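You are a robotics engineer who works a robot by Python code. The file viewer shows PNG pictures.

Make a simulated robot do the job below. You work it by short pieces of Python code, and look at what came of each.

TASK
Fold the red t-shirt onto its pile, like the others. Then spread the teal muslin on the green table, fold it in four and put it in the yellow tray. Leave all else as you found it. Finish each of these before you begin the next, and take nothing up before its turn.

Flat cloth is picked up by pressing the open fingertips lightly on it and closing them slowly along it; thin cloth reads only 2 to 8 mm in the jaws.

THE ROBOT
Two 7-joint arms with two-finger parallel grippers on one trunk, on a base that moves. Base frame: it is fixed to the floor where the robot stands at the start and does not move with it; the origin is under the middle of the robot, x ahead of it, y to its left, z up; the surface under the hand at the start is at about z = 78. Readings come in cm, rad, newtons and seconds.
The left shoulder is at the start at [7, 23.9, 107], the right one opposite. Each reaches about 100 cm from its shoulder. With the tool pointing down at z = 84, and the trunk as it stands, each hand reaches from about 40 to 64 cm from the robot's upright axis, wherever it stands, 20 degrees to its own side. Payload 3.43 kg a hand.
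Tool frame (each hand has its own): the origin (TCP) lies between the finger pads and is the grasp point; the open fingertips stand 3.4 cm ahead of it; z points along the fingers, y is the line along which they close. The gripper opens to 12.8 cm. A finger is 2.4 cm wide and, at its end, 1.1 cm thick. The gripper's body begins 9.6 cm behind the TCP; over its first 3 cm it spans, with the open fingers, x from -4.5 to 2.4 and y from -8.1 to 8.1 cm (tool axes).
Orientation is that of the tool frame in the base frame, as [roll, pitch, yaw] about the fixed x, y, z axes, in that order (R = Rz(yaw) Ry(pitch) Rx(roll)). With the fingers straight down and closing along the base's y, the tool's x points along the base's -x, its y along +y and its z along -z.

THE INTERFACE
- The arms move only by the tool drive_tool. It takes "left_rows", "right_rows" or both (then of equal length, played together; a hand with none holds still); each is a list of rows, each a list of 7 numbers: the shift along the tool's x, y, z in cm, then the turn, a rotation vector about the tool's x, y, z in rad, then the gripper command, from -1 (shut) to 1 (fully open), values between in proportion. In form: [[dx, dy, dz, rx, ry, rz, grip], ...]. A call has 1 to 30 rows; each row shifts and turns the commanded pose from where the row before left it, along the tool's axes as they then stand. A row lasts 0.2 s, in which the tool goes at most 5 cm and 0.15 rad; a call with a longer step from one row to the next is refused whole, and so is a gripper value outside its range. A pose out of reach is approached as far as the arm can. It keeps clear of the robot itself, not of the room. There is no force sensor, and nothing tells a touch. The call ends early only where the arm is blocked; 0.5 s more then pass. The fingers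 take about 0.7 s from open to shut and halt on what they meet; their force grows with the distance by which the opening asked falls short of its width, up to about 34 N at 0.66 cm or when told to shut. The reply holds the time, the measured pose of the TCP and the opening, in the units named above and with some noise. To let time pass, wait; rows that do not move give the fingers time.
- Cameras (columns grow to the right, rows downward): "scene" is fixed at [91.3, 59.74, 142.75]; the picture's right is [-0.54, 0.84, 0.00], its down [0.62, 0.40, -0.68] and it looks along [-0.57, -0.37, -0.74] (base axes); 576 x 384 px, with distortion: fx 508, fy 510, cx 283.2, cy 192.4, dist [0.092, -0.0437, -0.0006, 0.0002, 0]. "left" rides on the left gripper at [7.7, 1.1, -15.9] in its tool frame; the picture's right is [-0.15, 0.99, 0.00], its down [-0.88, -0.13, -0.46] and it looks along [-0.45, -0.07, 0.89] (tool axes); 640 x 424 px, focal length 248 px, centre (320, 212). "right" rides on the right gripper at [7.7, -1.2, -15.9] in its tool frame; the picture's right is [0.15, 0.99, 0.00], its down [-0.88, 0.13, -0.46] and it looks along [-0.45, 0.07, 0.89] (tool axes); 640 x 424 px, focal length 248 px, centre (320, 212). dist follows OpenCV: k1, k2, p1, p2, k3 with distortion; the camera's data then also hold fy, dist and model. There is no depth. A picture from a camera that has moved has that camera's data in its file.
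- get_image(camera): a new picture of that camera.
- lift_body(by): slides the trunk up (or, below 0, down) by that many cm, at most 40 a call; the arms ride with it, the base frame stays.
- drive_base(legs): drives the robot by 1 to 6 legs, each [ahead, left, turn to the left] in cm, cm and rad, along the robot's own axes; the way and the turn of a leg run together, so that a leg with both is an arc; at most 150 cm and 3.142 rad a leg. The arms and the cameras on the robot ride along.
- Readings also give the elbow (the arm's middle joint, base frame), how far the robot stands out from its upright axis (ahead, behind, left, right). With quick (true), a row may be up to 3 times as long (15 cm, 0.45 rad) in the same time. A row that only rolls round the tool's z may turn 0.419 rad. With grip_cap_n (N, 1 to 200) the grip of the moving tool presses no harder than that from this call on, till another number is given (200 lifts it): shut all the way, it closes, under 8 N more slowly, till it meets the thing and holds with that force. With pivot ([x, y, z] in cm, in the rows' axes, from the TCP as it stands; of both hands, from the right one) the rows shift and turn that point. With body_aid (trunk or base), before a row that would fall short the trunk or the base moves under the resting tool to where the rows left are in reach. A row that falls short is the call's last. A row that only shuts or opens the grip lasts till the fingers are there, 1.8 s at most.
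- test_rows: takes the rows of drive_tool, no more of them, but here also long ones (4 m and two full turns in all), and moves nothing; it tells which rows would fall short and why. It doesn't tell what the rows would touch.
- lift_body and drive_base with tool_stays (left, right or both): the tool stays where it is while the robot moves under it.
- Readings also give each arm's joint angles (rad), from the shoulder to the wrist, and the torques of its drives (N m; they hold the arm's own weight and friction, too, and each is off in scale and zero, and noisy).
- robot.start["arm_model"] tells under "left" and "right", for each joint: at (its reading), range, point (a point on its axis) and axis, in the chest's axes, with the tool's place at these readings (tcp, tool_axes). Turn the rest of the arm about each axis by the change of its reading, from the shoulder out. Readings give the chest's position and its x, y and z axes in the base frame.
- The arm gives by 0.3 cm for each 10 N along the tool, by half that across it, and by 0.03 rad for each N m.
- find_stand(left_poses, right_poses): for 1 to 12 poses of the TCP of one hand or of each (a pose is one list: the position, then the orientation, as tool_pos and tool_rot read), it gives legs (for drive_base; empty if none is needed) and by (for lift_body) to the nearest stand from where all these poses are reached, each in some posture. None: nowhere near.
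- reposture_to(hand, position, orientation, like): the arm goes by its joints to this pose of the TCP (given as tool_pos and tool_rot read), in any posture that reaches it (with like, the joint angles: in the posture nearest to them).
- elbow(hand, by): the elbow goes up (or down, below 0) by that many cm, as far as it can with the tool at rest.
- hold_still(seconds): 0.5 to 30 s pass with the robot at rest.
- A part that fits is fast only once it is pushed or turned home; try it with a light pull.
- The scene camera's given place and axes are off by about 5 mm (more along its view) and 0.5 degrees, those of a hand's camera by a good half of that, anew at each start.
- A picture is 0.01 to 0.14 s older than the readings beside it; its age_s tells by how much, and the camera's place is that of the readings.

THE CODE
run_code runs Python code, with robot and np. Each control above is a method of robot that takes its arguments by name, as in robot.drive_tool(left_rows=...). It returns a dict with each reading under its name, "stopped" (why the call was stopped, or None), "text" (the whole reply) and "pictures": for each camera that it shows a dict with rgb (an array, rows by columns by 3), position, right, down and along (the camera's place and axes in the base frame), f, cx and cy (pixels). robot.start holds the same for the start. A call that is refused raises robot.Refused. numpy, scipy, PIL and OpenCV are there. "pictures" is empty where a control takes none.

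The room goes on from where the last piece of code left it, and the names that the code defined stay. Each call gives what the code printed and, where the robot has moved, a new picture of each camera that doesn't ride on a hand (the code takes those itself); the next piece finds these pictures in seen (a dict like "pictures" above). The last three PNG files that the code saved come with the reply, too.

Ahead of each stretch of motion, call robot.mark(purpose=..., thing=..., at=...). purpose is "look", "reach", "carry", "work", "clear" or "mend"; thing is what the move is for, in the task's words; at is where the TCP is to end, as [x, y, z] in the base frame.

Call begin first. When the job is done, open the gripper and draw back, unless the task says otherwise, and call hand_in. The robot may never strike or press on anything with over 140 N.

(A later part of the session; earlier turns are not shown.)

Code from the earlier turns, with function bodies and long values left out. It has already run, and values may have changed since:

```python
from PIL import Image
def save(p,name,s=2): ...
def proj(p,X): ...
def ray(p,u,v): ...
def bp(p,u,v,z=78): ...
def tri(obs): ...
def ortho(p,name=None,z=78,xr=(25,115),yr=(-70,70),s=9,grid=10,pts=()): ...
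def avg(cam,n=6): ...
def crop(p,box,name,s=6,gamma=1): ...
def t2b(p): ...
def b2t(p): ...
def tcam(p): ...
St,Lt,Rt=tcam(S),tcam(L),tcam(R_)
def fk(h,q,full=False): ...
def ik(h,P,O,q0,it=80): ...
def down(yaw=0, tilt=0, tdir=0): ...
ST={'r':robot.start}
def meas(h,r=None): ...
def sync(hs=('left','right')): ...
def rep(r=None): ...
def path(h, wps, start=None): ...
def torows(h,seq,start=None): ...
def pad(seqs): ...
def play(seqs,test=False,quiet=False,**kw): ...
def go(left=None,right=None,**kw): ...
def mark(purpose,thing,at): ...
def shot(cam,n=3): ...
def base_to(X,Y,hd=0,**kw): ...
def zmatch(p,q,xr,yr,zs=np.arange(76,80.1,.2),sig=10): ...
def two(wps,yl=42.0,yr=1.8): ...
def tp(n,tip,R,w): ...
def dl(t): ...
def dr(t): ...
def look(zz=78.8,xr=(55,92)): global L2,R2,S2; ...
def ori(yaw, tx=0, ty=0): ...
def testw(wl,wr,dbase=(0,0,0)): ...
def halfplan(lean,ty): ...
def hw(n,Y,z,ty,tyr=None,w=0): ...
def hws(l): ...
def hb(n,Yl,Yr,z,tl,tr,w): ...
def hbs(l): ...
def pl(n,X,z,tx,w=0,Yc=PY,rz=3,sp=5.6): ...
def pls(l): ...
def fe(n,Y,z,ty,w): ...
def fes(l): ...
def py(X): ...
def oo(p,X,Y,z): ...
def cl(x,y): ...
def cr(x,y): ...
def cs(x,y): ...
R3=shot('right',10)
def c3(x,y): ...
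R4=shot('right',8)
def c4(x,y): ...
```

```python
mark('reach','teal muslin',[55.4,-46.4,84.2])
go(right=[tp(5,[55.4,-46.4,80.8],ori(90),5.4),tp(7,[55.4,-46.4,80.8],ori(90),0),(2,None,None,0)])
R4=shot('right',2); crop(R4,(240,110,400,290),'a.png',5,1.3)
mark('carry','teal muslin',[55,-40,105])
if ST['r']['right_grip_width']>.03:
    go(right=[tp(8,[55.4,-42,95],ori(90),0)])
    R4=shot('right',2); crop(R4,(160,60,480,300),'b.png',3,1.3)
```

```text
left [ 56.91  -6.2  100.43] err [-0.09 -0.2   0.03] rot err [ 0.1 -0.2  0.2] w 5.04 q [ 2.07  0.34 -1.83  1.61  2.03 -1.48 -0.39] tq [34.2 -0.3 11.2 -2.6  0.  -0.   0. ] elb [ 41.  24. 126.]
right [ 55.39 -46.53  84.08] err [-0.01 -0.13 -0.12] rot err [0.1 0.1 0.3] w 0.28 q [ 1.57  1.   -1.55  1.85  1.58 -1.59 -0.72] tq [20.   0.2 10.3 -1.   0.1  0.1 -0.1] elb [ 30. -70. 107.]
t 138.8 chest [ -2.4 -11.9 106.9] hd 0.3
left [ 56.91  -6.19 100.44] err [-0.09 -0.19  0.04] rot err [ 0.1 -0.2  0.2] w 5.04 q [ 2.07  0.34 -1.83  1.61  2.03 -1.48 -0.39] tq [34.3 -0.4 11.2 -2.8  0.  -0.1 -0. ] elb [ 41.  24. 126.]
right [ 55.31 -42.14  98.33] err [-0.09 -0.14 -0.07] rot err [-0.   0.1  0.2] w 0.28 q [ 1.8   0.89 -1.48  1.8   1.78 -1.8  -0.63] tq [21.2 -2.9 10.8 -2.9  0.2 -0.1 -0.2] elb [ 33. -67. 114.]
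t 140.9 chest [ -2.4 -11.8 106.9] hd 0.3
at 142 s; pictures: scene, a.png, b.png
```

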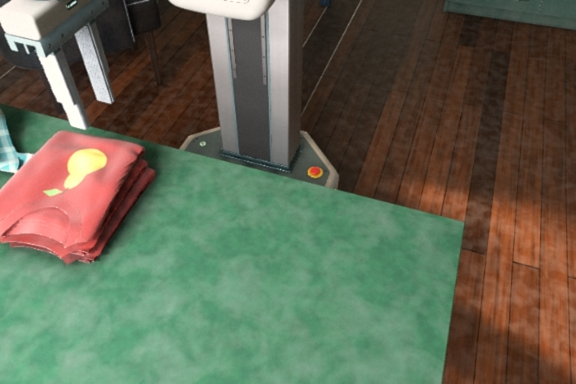

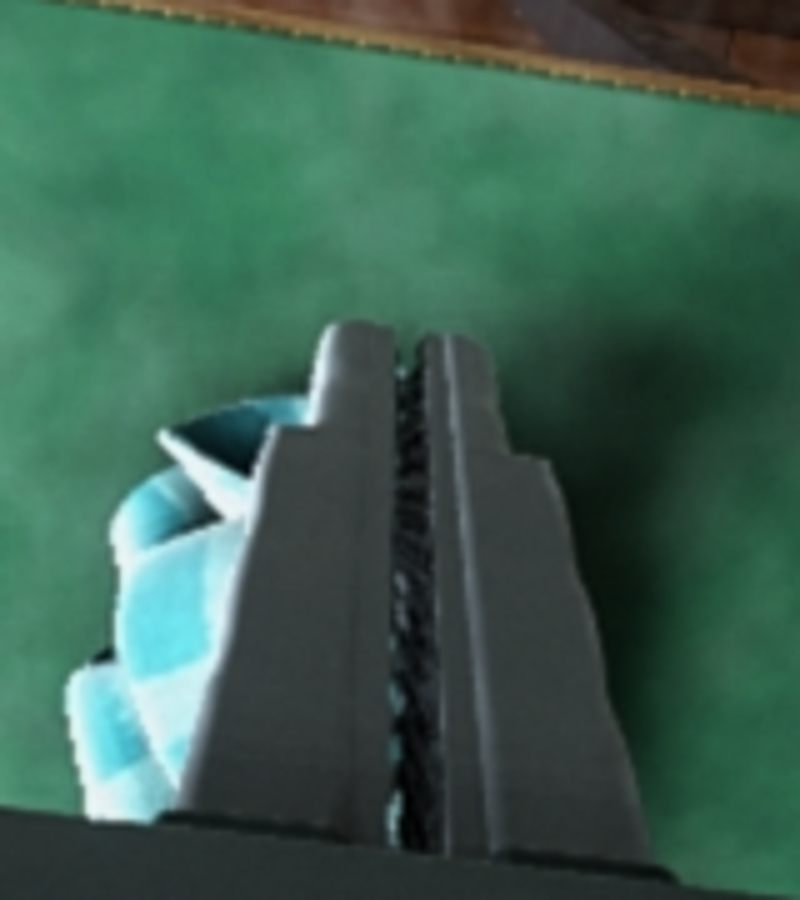

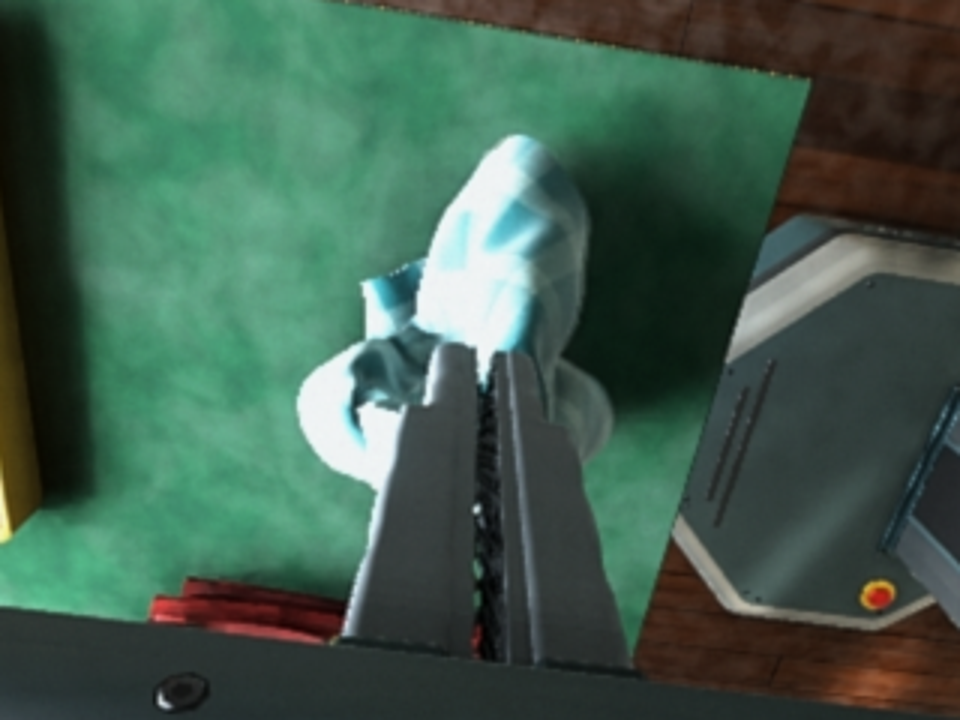

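```python
for o,nm in[(ori(90),'vert'),(ori(90,0,45),'ty45'),(ori(90,0,75),'ty75'),(ori(90,45,0),'tx45')]:
    for dz in(0,15,25):
        print(nm,dz,testw(None,[tp(1,[55,-38,120-dz/2],ori(90,0,0) if nm=='vert' else o,0),tp(1,[55,-34,143-dz],o,0)])[:140])
```

```text
vert 0 right hand would fall short: row 2 (row 2: joint 3, 6 at its end (1 is at the shoulder); short by 9.5 cm and 0.0 rad; the last pose is in re
vert 15 every row is in reach
vert 25 every row is in reach
ty45 0 right hand would fall short: row 2 (row 2: joint 5, 6 at its end (1 is at the shoulder); short by 1.8 cm and 0.0 rad; the last pose is in re
ty45 15 every row is in reach
ty45 25 every row is in reach
ty75 0 every row is in reach
ty75 15 every row is in reach
ty75 25 every row is in reach
tx45 0 every row is in reach
tx45 15 every row is in reach
tx45 25 every row is in reach
at 142 s; pictures: scene
```

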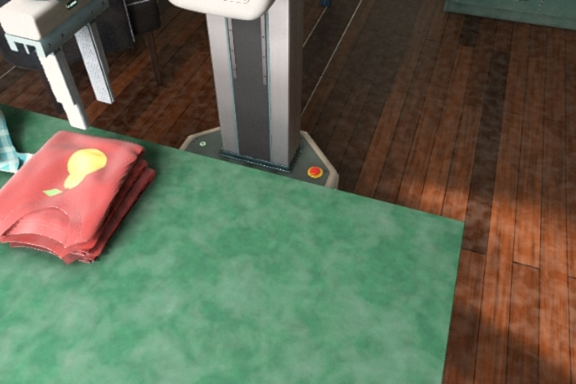

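```python
mark('carry','teal muslin',[56,-37,141])
ST['r']=robot.lift_body(by=15); sync()
wr=[tp(7,[55.5,-39,125],ori(90),0),tp(7,[56,-37,138],ori(90),0)]
wl=[tp(14,[57,6,110],ori(-90,0,-55),9)]
go(wl,wr,test=True); go(wl,wr)
L2=shot('left'); save(L2,'a.png'); R2=shot('right'); crop(R2,(200,90,440,290),'b.png',4,1.3)
```

```text
left rows 14 max step 1.1 0.069
right rows 14 max step 2.36 0.001
every row is in reach
left [ 57.07   8.88 111.98] err [0.07 0.09 0.03] rot err [-0.   0.1 -0.4] w 8.96 q [ 1.61  1.02 -1.52  1.72  2.4  -1.07 -1.06] tq [29.  -1.  13.3 -0.   1.   0.5  0. ] elb [ 29.  47. 123.]
right [ 55.78 -37.01 141.56] err [-0.22 -0.01  0.16] rot err [ 0.2 -0.3 -0.2] w 0.28 q [ 2.48  0.52 -1.98  1.21  2.26 -1.92 -0.91] tq [19.9 -5.6  7.8 -5.3  0.1  0.  -0.2] elb [ 29. -54. 152.]
t 149.5 chest [ -2.4 -11.7 121.9] hd 0.3
at 151 s; pictures: scene, a.png, b.png
```

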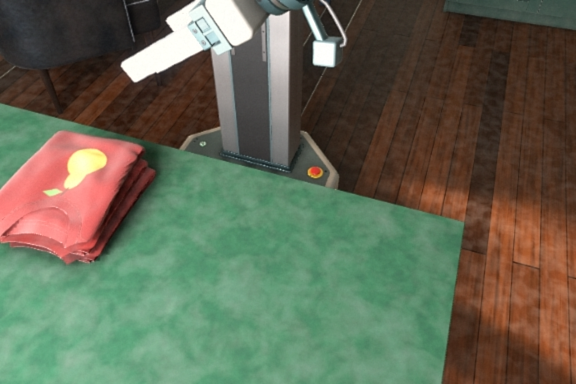

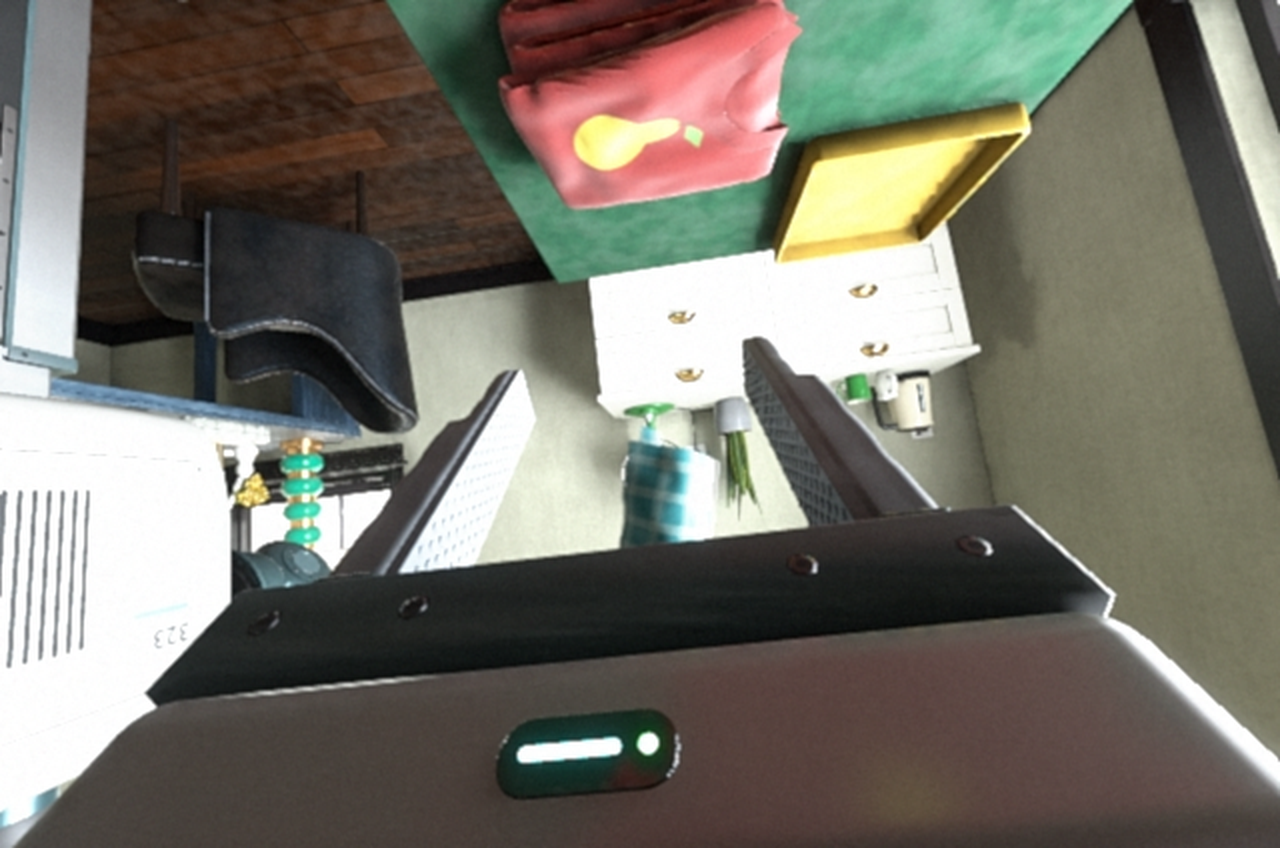

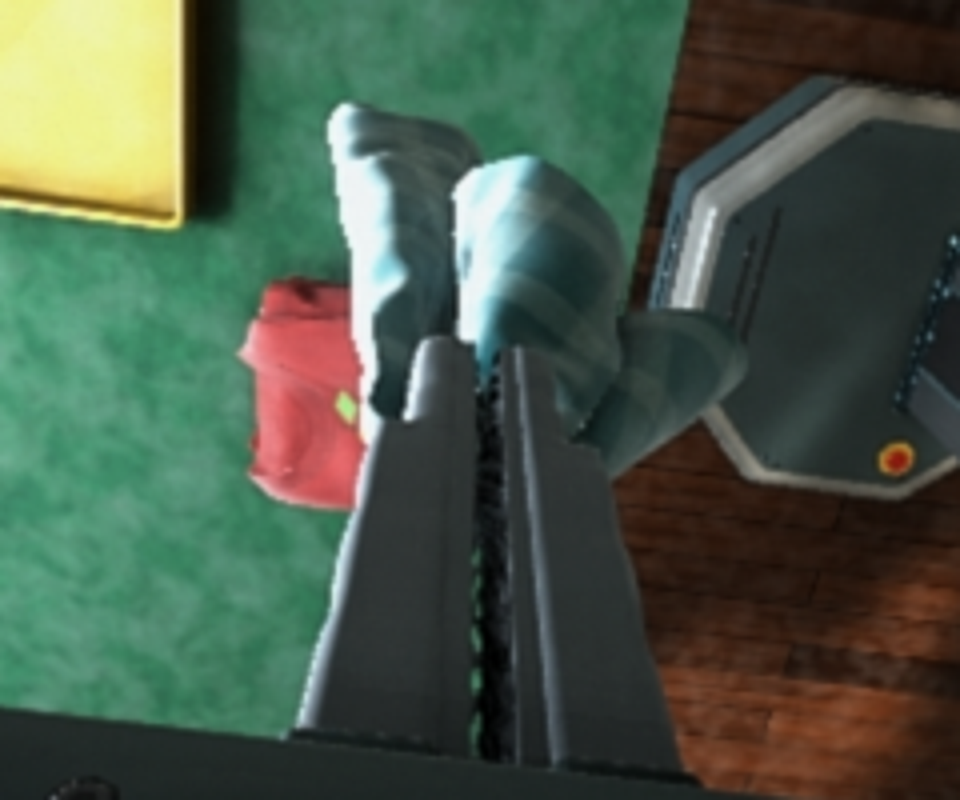

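```python
def atY(p,u,v,Y): d=ray(p,u,v); return p['position']+d*(Y-p['position'][1])/d[1]
print(atY(L2,325,214,-37),atY(L2,330,222,-37))
mark('carry','teal muslin',[52,14,118.4])
base_to(2,19,0)
wr=[tp(12,[52,14,115],ori(90),0)]
wl=[tp(12,[55,40,101],ori(-90,0,-65),9)]
go(wl,wr,test=True); go(wl,wr)
def flip(p,box,name,s=4,g=1):
    crop(p,box,name,s,g); Image.open(name).rotate(180).save(name)
L2=shot('left'); flip(L2,(200,60,440,300),'a.png',4); R2=shot('right'); crop(R2,(200,90,440,290),'b.png',4,1.3); S2=shot('scene'); crop(S2,(100,0,360,260),'c.png',4)
```

```text
[ 54.86704428 -37.         106.36882864] [ 55.88650416 -37.         108.59051092]
left [ 62.12  39.81 111.99] err [0. 0. 0.] rot err [0. 0. 0.] w 8.96 q [ 1.61  1.02 -1.52  1.72  2.4  -1.07 -1.06] tq [29.4 -1.2 13.1 -0.1  1.   0.5  0.1] elb [ 34.  78. 123.]
right [ 60.64  -6.16 141.52] err [0. 0. 0.] rot err [0. 0. 0.] w 0.28 q [ 2.48  0.52 -1.98  1.21  2.26 -1.92 -0.91] tq [20.  -5.1  8.1 -5.5  0.1  0.1 -0.2] elb [ 34. -23. 152.]
t 154.3 chest [  2.6  19.5 121.9] hd 0.2
left rows 12 max step 1.03 0.015
right rows 12 max step 2.66 0.001
every row is in reach
left [ 55.02  43.06 102.48] err [ 0.02 -0.02  0.04] rot err [0.2 0.1 0.1] w 8.96 q [ 1.3   1.22 -1.48  1.88  2.54 -0.91 -1.38] tq [22.5  3.6 12.6  1.   1.3  0.1 -0. ] elb [ 26.  82. 117.]
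right [ 51.98  14.01 118.41] err [-0.02  0.01  0.01] rot err [ 0.2  0.1 -0.1] w 0.28 q [ 2.34  0.37 -1.99  1.9   2.23 -1.29 -0.29] tq [19.5 -0.1  9.2 -6.3  0.2 -0.  -0.3] elb [ 40. -17. 149.]
t 158.1 chest [  2.5  19.6 121.9] hd 0.2
at 161 s; pictures: scene, a.png, b.png, c.png
```

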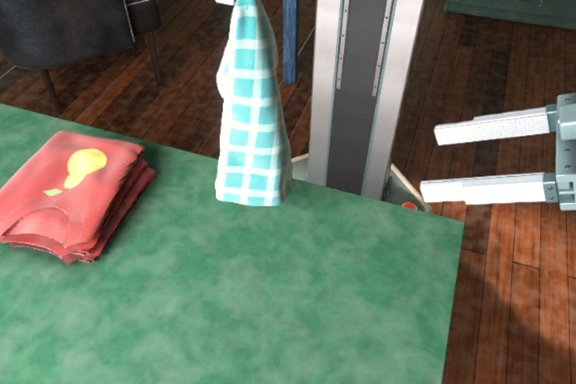

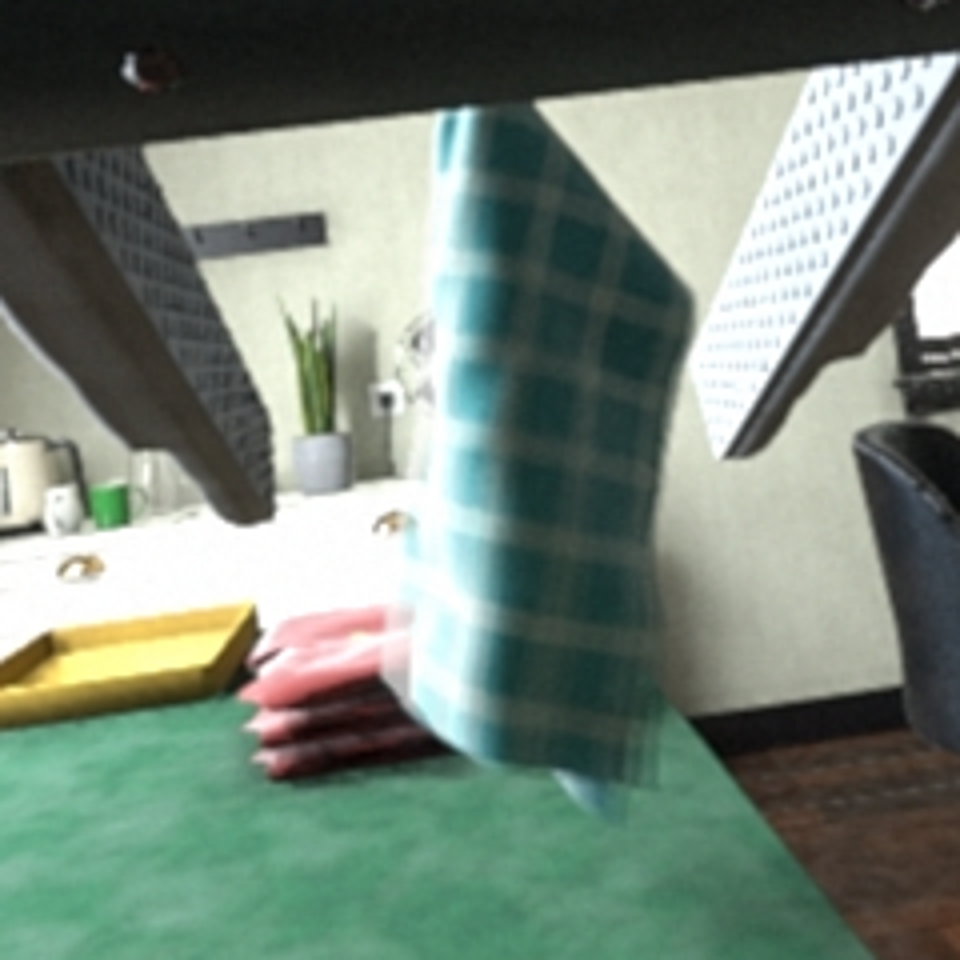

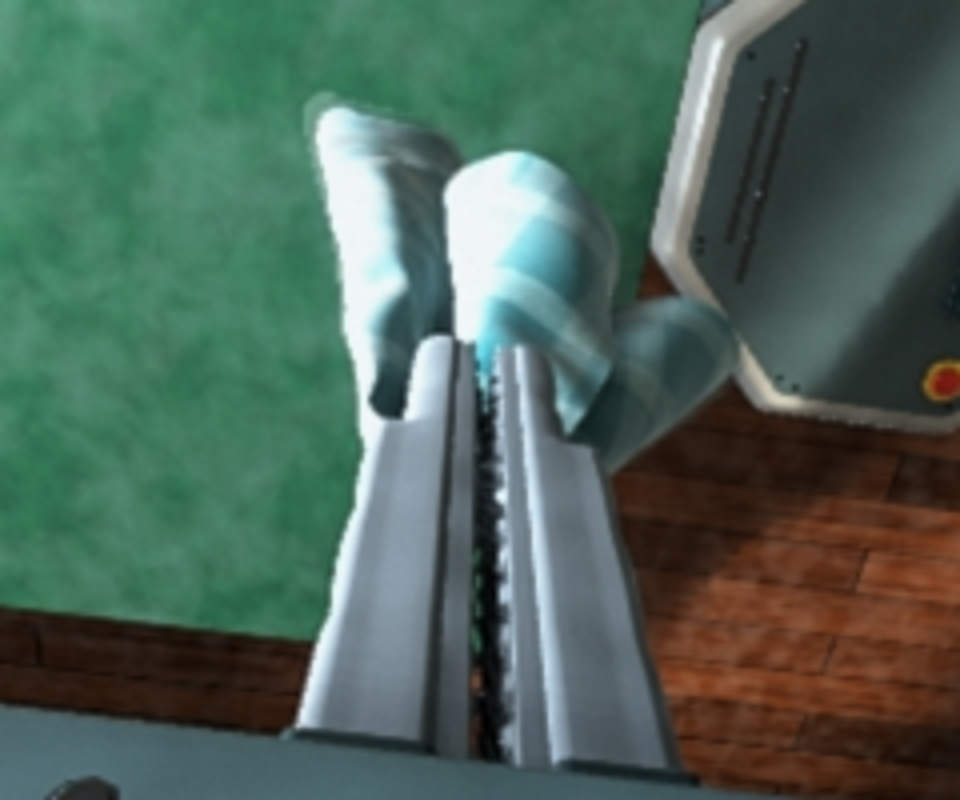

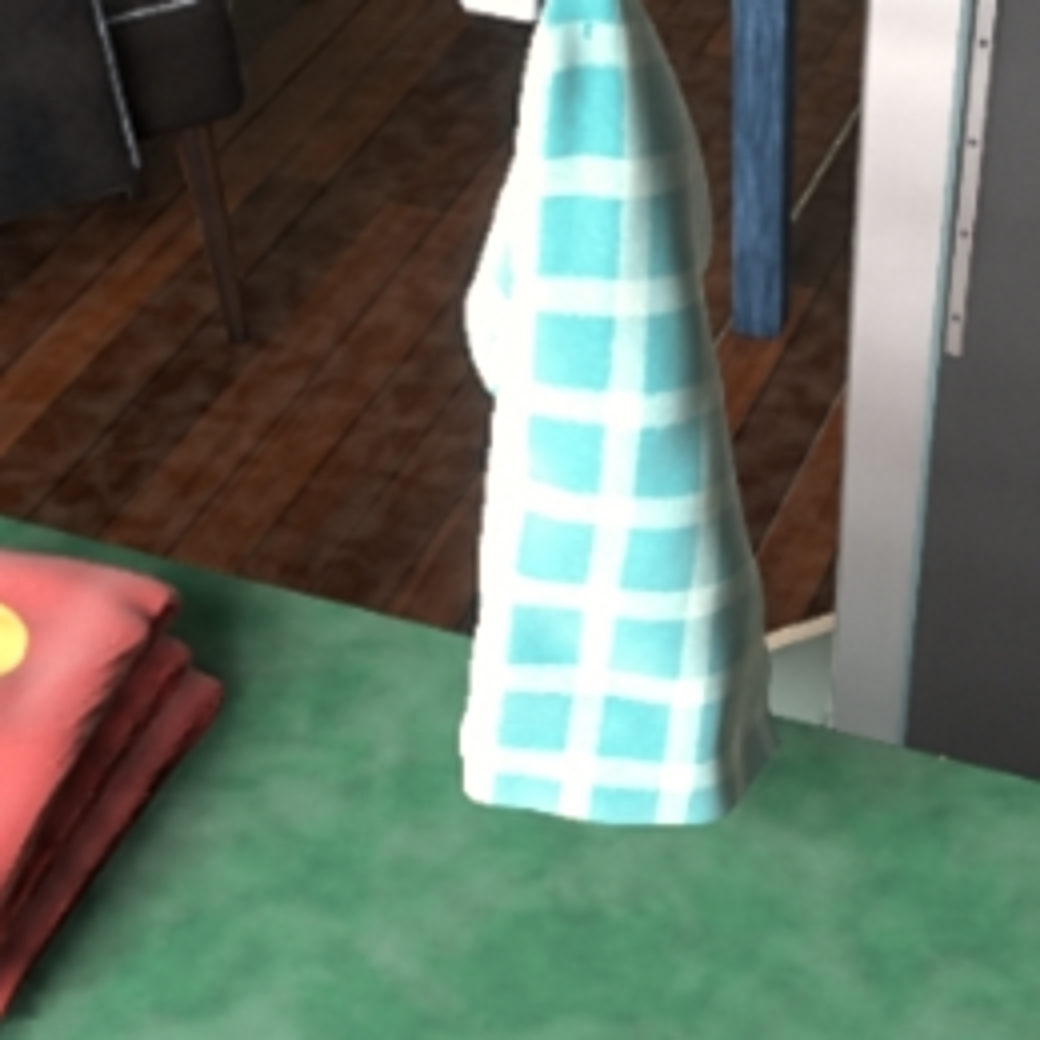

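```python
ST['r']=robot.hold_still(seconds=2)
L2=shot('left',1); flip(L2,(230,70,410,290),'a.png',5,.7); R2=shot('right',1); crop(R2,(250,90,410,240),'b.png',6,1.1); S2=shot('scene',1); crop(S2,(180,0,330,230),'c.png',5,1.8)
```

```text
at 163 s; pictures: scene, a.png, b.png, c.png
```

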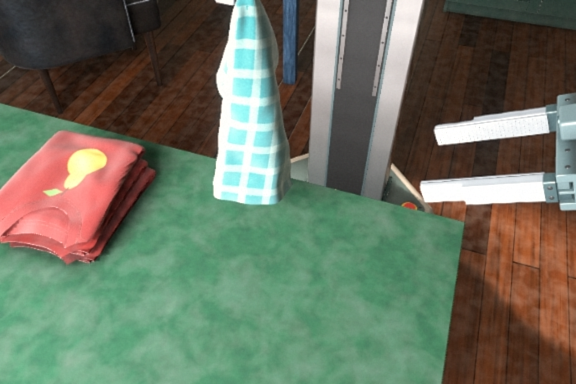

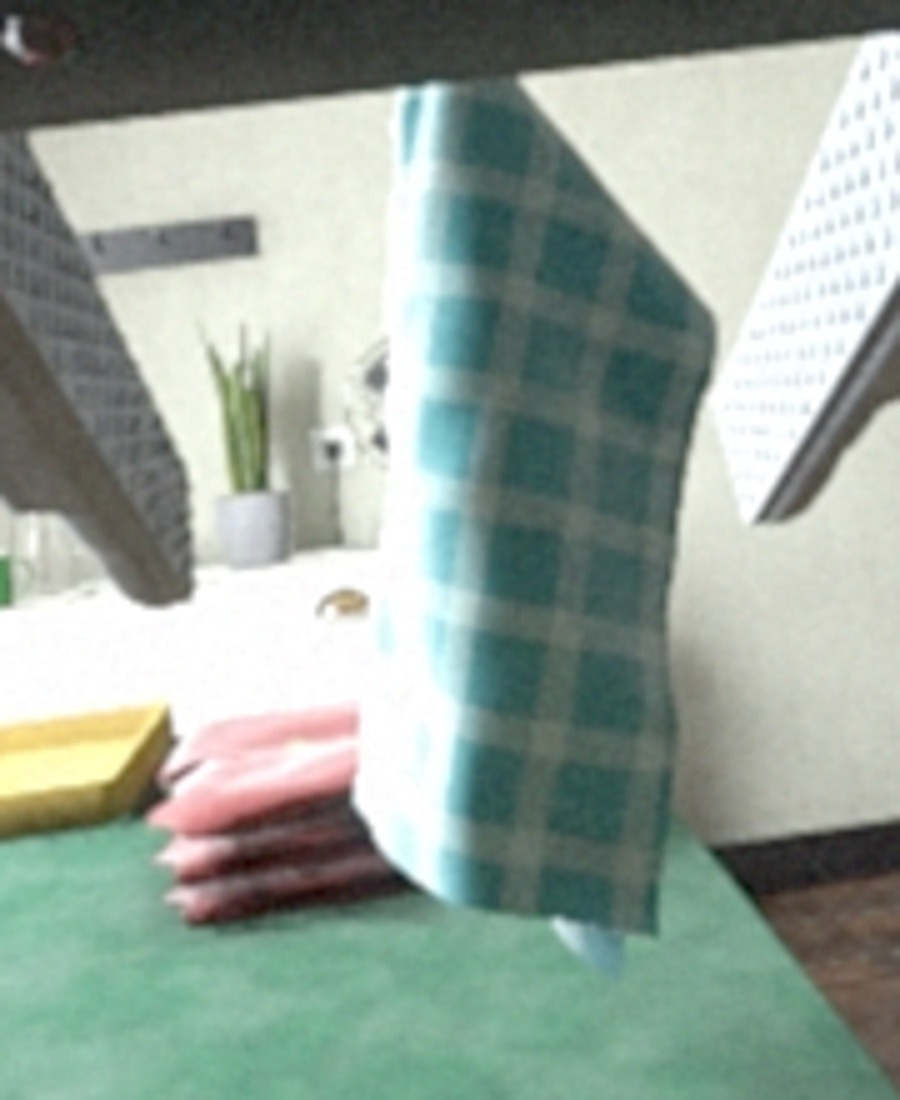

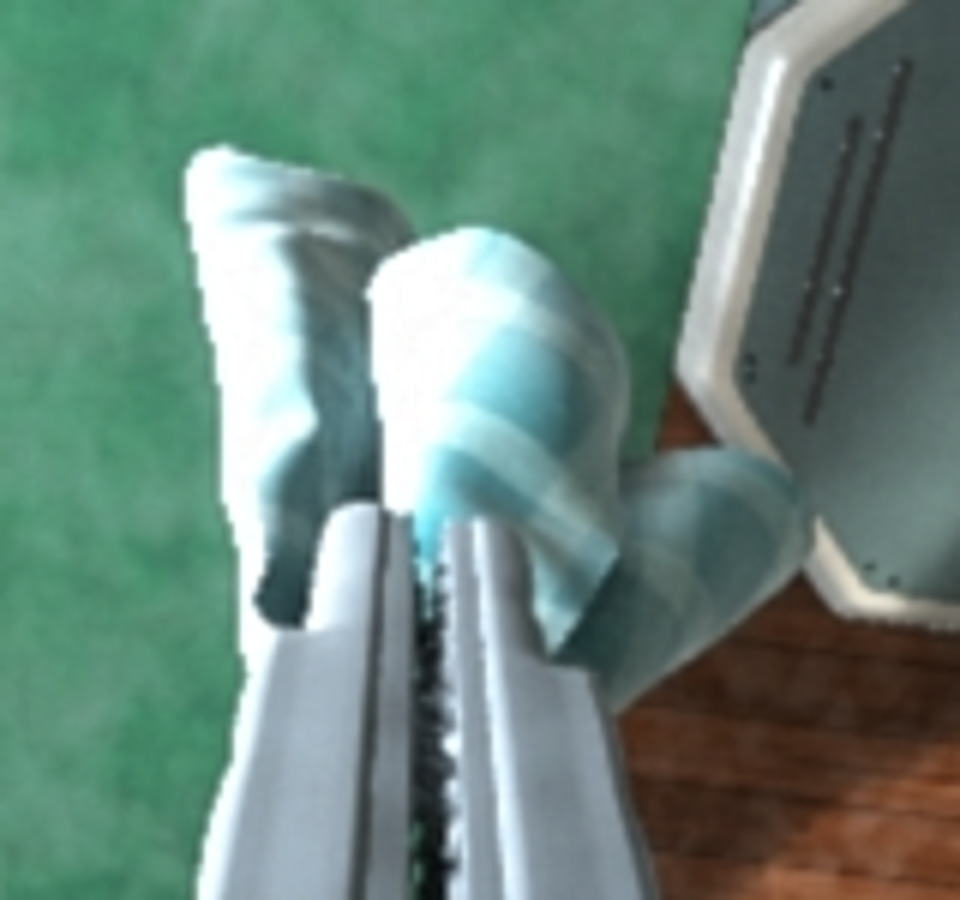

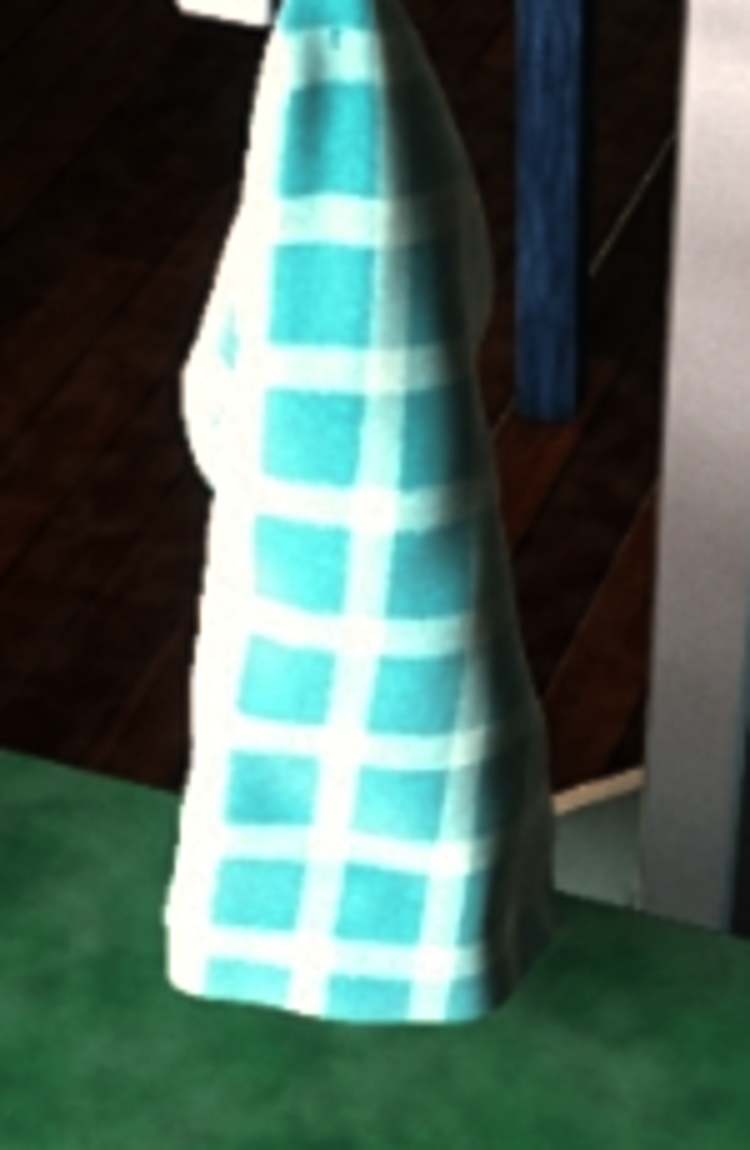

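```python
print('B1',tri([(L2,279,103.6),(S2,290.4,188)]))
mark('work','teal muslin',[55,14,127.4])
wr=[tp(3,[52.3,14,116],ori(80),0),tp(12,[54.7,14,123],ori(10),0),tp(3,[55,14,124],ori(0),0),(5,None,None,0)]
wl=[tp(16,[56,34,97],ori(-90,0,-75),6)]
go(wl,wr,test=True); go(wl,wr)
ST['r']=robot.hold_still(seconds=1.5)
L2=shot('left',1); flip(L2,(200,70,440,290),'a.png',4,.7); R2=shot('right',1); crop(R2,(230,90,410,260),'b.png',5,1.1); S2=shot('scene',1); crop(S2,(180,0,440,230),'c.png',4,1.8)
```

```text
B1 (array([49.80892507, 20.60540026, 84.59959658]), [array([ 2.6, -3.9]), array([ 0.4, -4.7])])
left rows 23 max step 0.47 0.011
right rows 23 max step 0.71 0.102
every row is in reach
left [55.96 37.17 97.85] err [-0.04 -0.12 -0.03] rot err [-0.  -0.1 -0.1] w 5.96 q [ 0.97  1.08 -1.25  1.83  2.59 -0.84 -1.52] tq [24.9  6.6 12.3  3.1  1.2  0.1  0.1] elb [ 29.  80. 110.]
right [ 55.03  13.98 127.4 ] err [ 0.03 -0.02  0.  ] rot err [-0.  -0.   0.1] w 0.28 q [ 2.48  0.3  -2.08  1.65  2.42 -1.41  1.05] tq [19.4  1.   7.6 -6.5  0.   0.  -0.2] elb [ 36. -14. 154.]
t 168.9 chest [  2.5  19.6 121.8] hd 0.2
at 171 s; pictures: scene, a.png, b.png, c.png
```

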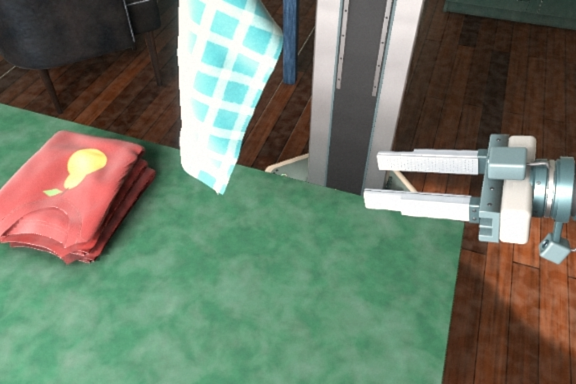

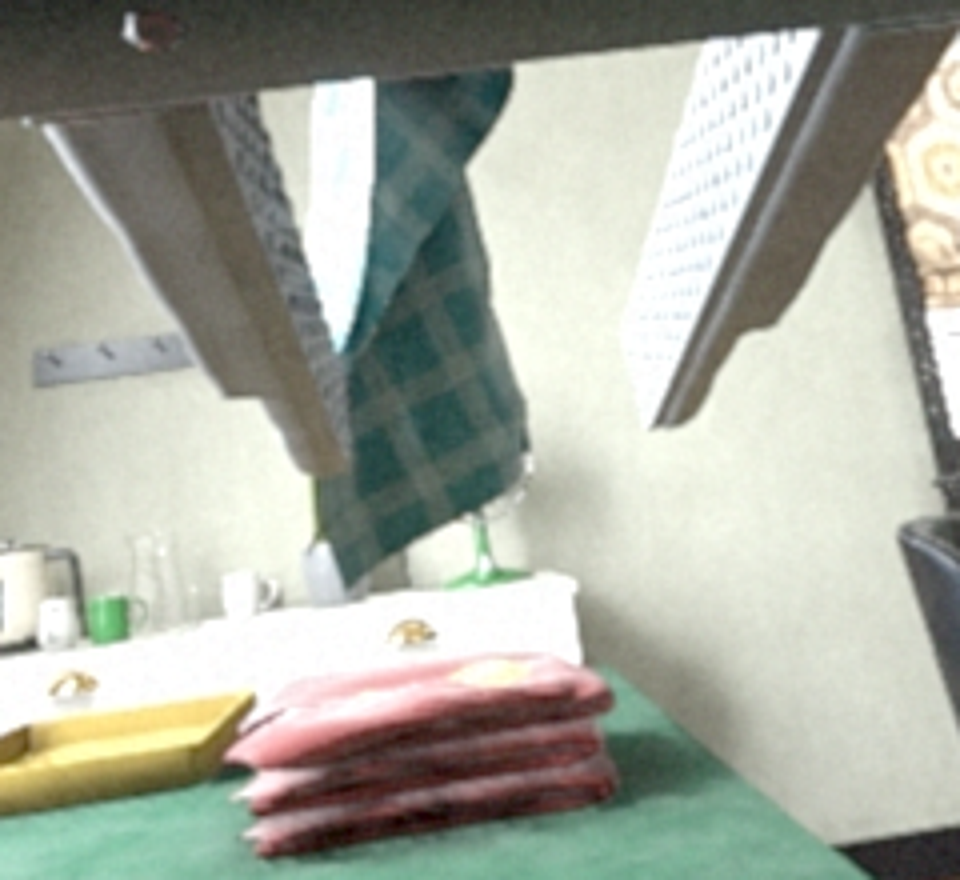

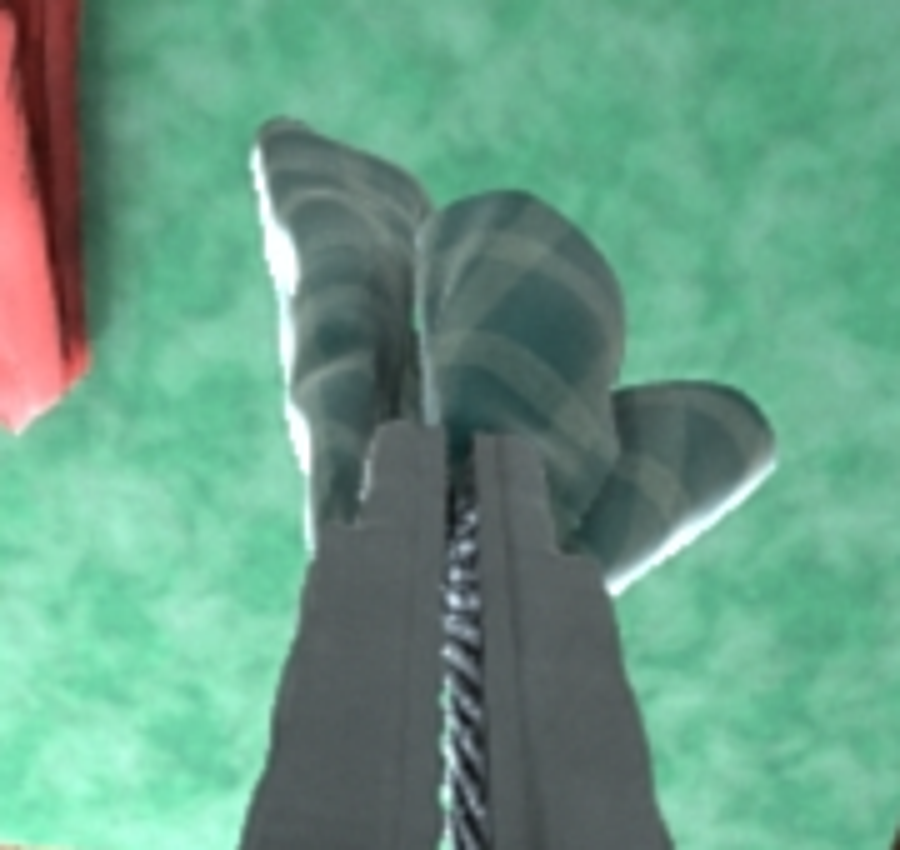

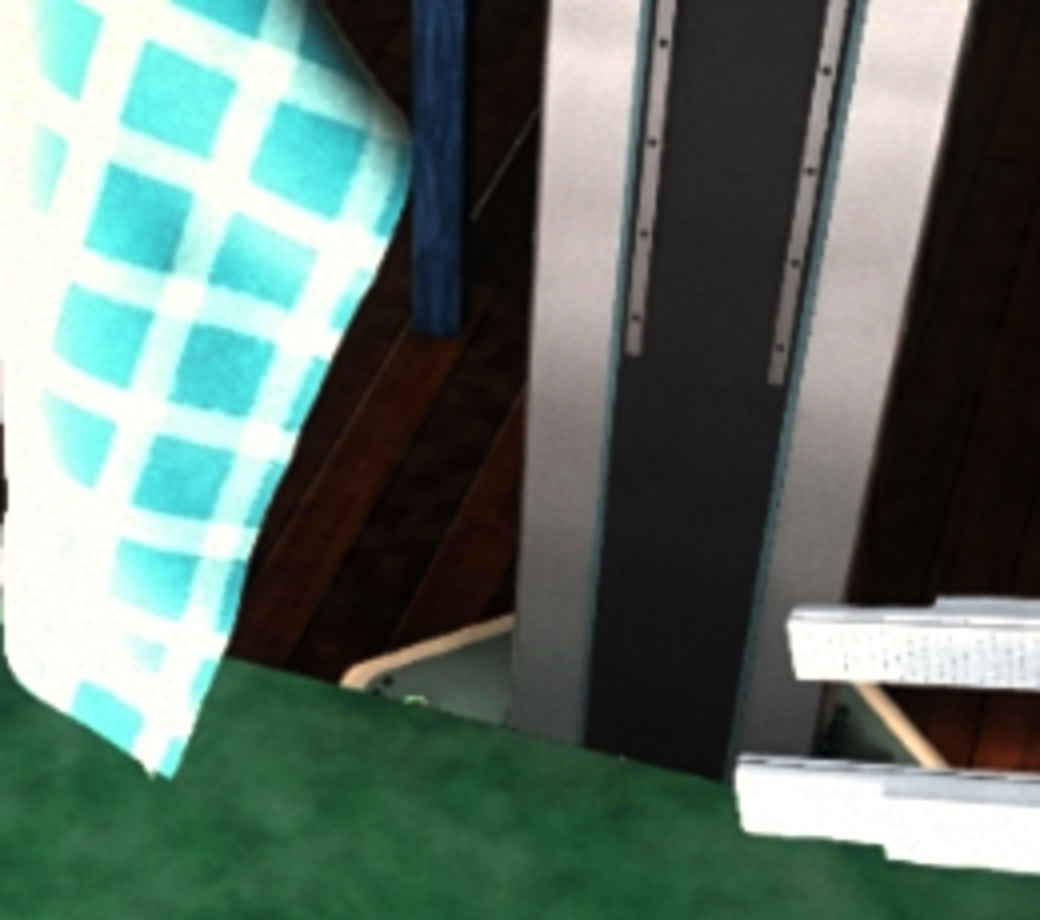

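```python
def fl(x,y): return (L2,440-x/4,290-y/4)
for t in[(343,352),(348,585),(528,465)]: print(t,tri([fl(*t),(S2,222.5,194.5)]))
print(L2['position'])
L3=shot('left',1);S3=shot('scene',1)
flip(L3,(280,110,400,290),'a.png',6,.55); crop(S3,(170,90,300,210),'b.png',8,2.5)
```

```text
(343, 352) (array([62.71344036, 17.46779585, 99.19029693]), [array([ 17.4, -17.3]), array([  9.9, -28.1])])
(348, 585) (array([61.31445842, 14.95987714, 92.50469462]), [array([ 2.4, -2.7]), array([ 0.7, -3.9])])
(528, 465) (array([57.06617869, 14.92835656, 93.64307502]), [array([ 20.9, -21. ]), array([ 12.7, -30.9])])
[57.18475187 54.51518187 94.5       ]
at 171 s; pictures: a.png, b.png
```

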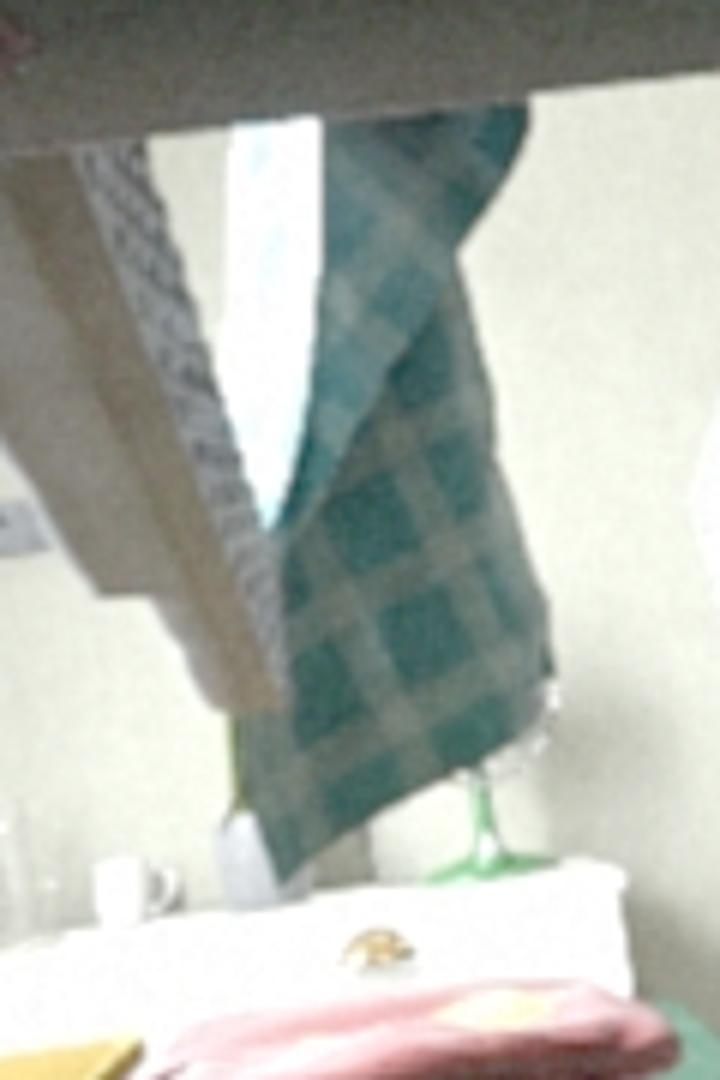

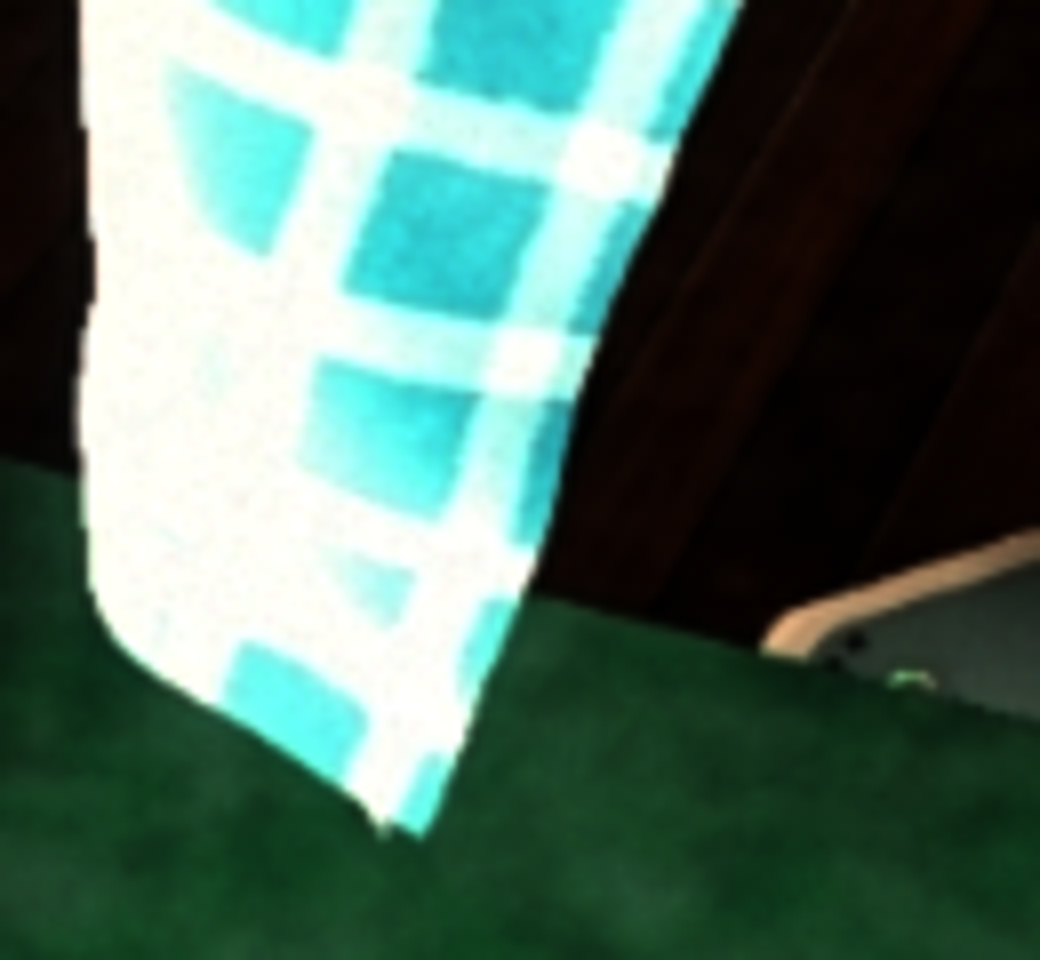

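```python
mark('reach','teal muslin',[62.5,30,97.5])
go([tp(7,[62.5,27,96.5],ori(-90,0,-75),7)])
L2=shot('left',1); flip(L2,(220,90,420,290),'a.png',5,.8); S2=shot('scene',1); crop(S2,(170,90,300,210),'b.png',8,2.5)
print(L2['position'])
```

```text
left [62.46 30.23 97.42] err [-0.04 -0.06  0.04] rot err [ 0.1  0.1 -0.2] w 6.96 q [ 1.01  0.85 -1.22  1.66  2.46 -0.84 -1.4 ] tq [29.   4.6 12.8  2.8  1.3  0.1  0. ] elb [ 36.  74. 107.]
right [ 55.01  14.02 127.42] err [0.01 0.02 0.02] rot err [-0.1 -0.1  0.1] w 0.28 q [ 2.48  0.3  -2.08  1.66  2.42 -1.41  1.05] tq [18.7  0.2  8.  -7.2  0.  -0.  -0.2] elb [ 36. -14. 154.]
t 172.8 chest [  2.5  19.6 122. ] hd 0.2
[63.68855919 47.5831843  94.09      ]
at 173 s; pictures: scene, a.png, b.png
```

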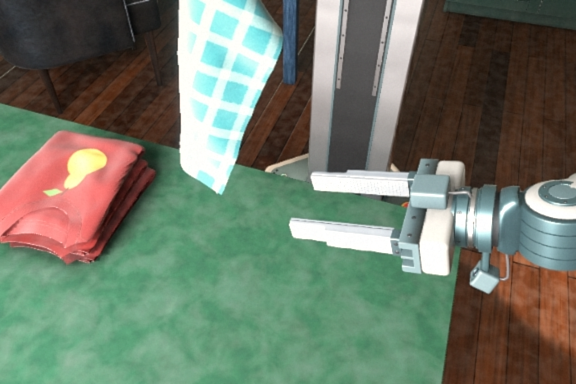

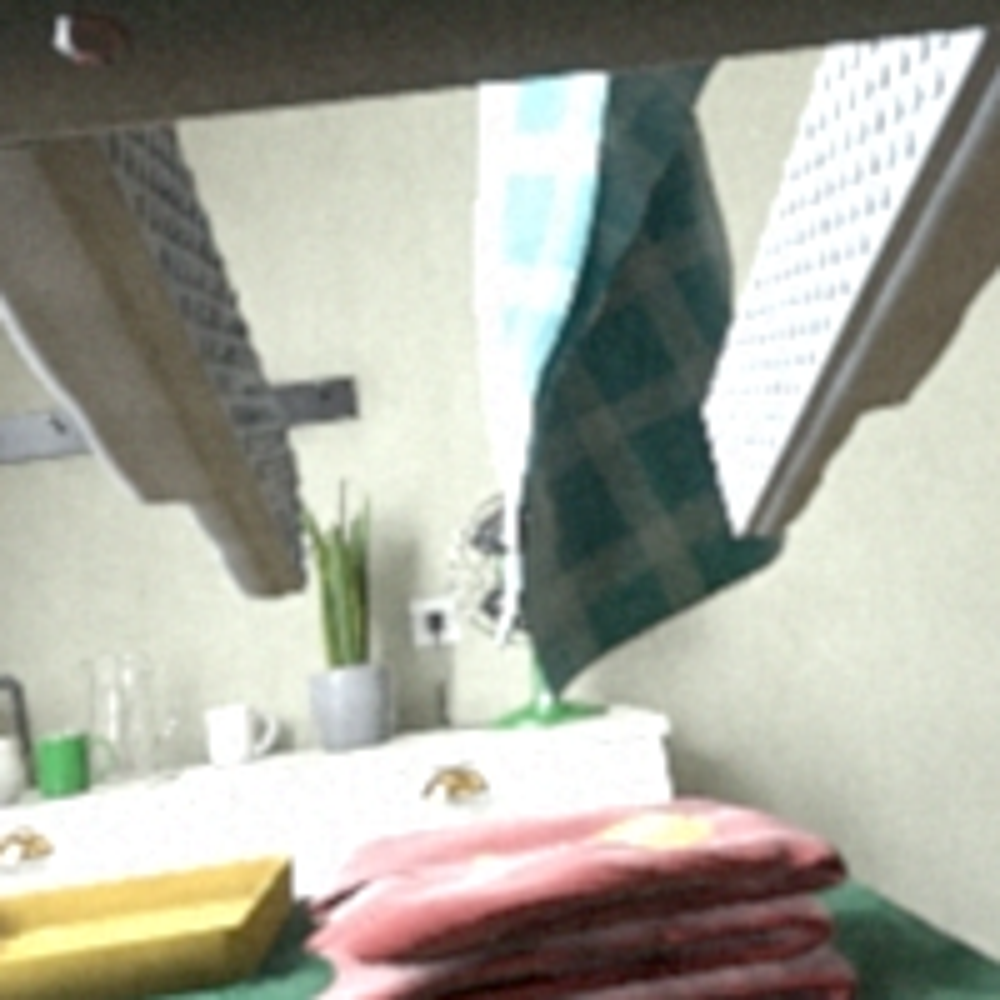

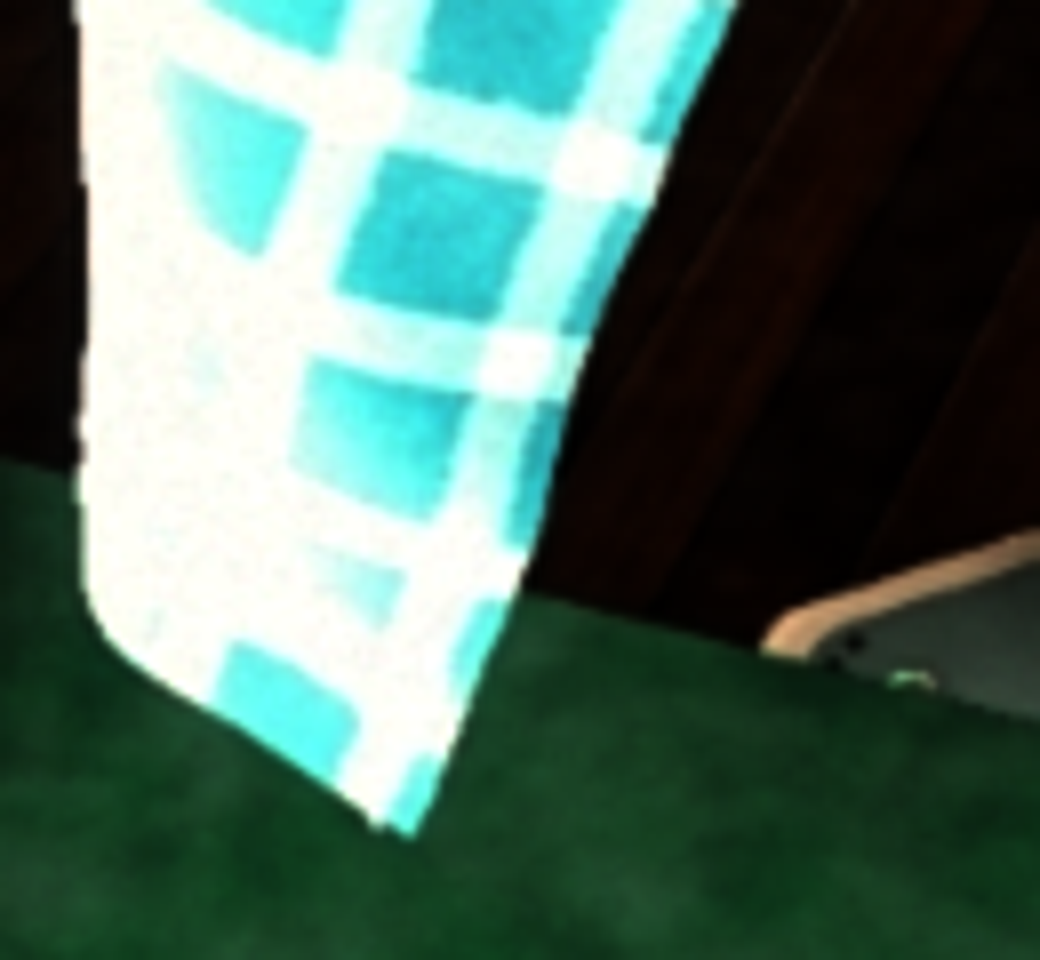

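```python
def fl(x,y): return (L2,420-x/5,290-y/5)
print('B1',tri([fl(500,645),(S2,170+412/8,90+838/8)]))
print('B2',tri([fl(557,700),(S2,170+375/8,90+830/8)]))
print('B2 LL',tri([fl(557,700),(L3,400-282/6,290-885/6)]))
print('B2 lobe LL',tri([fl(780,552),(L3,400-555/6,290-672/6)]))
L4=shot('left',6); flip(L4,(280,130,350,230),'a.png',10,1)
```

```text
B1 (array([62.67370156, 15.62666608, 93.92741886]), [array([ 2.3, -2.5]), array([ 1. , -3.1])])
B2 (array([61.36831068, 14.19200451, 92.29527825]), [array([ 2.5, -2.7]), array([ 1.1, -3.3])])
B2 LL (array([60.99905485, 14.20357918, 92.60731872]), [array([0. , 0.2]), array([-0. , -0.2])])
B2 lobe LL (array([52.53367303,  7.81752606, 96.65725217]), [array([0.3, 5.1]), array([-0.2, -4.4])])
at 173 s; pictures: a.png
```

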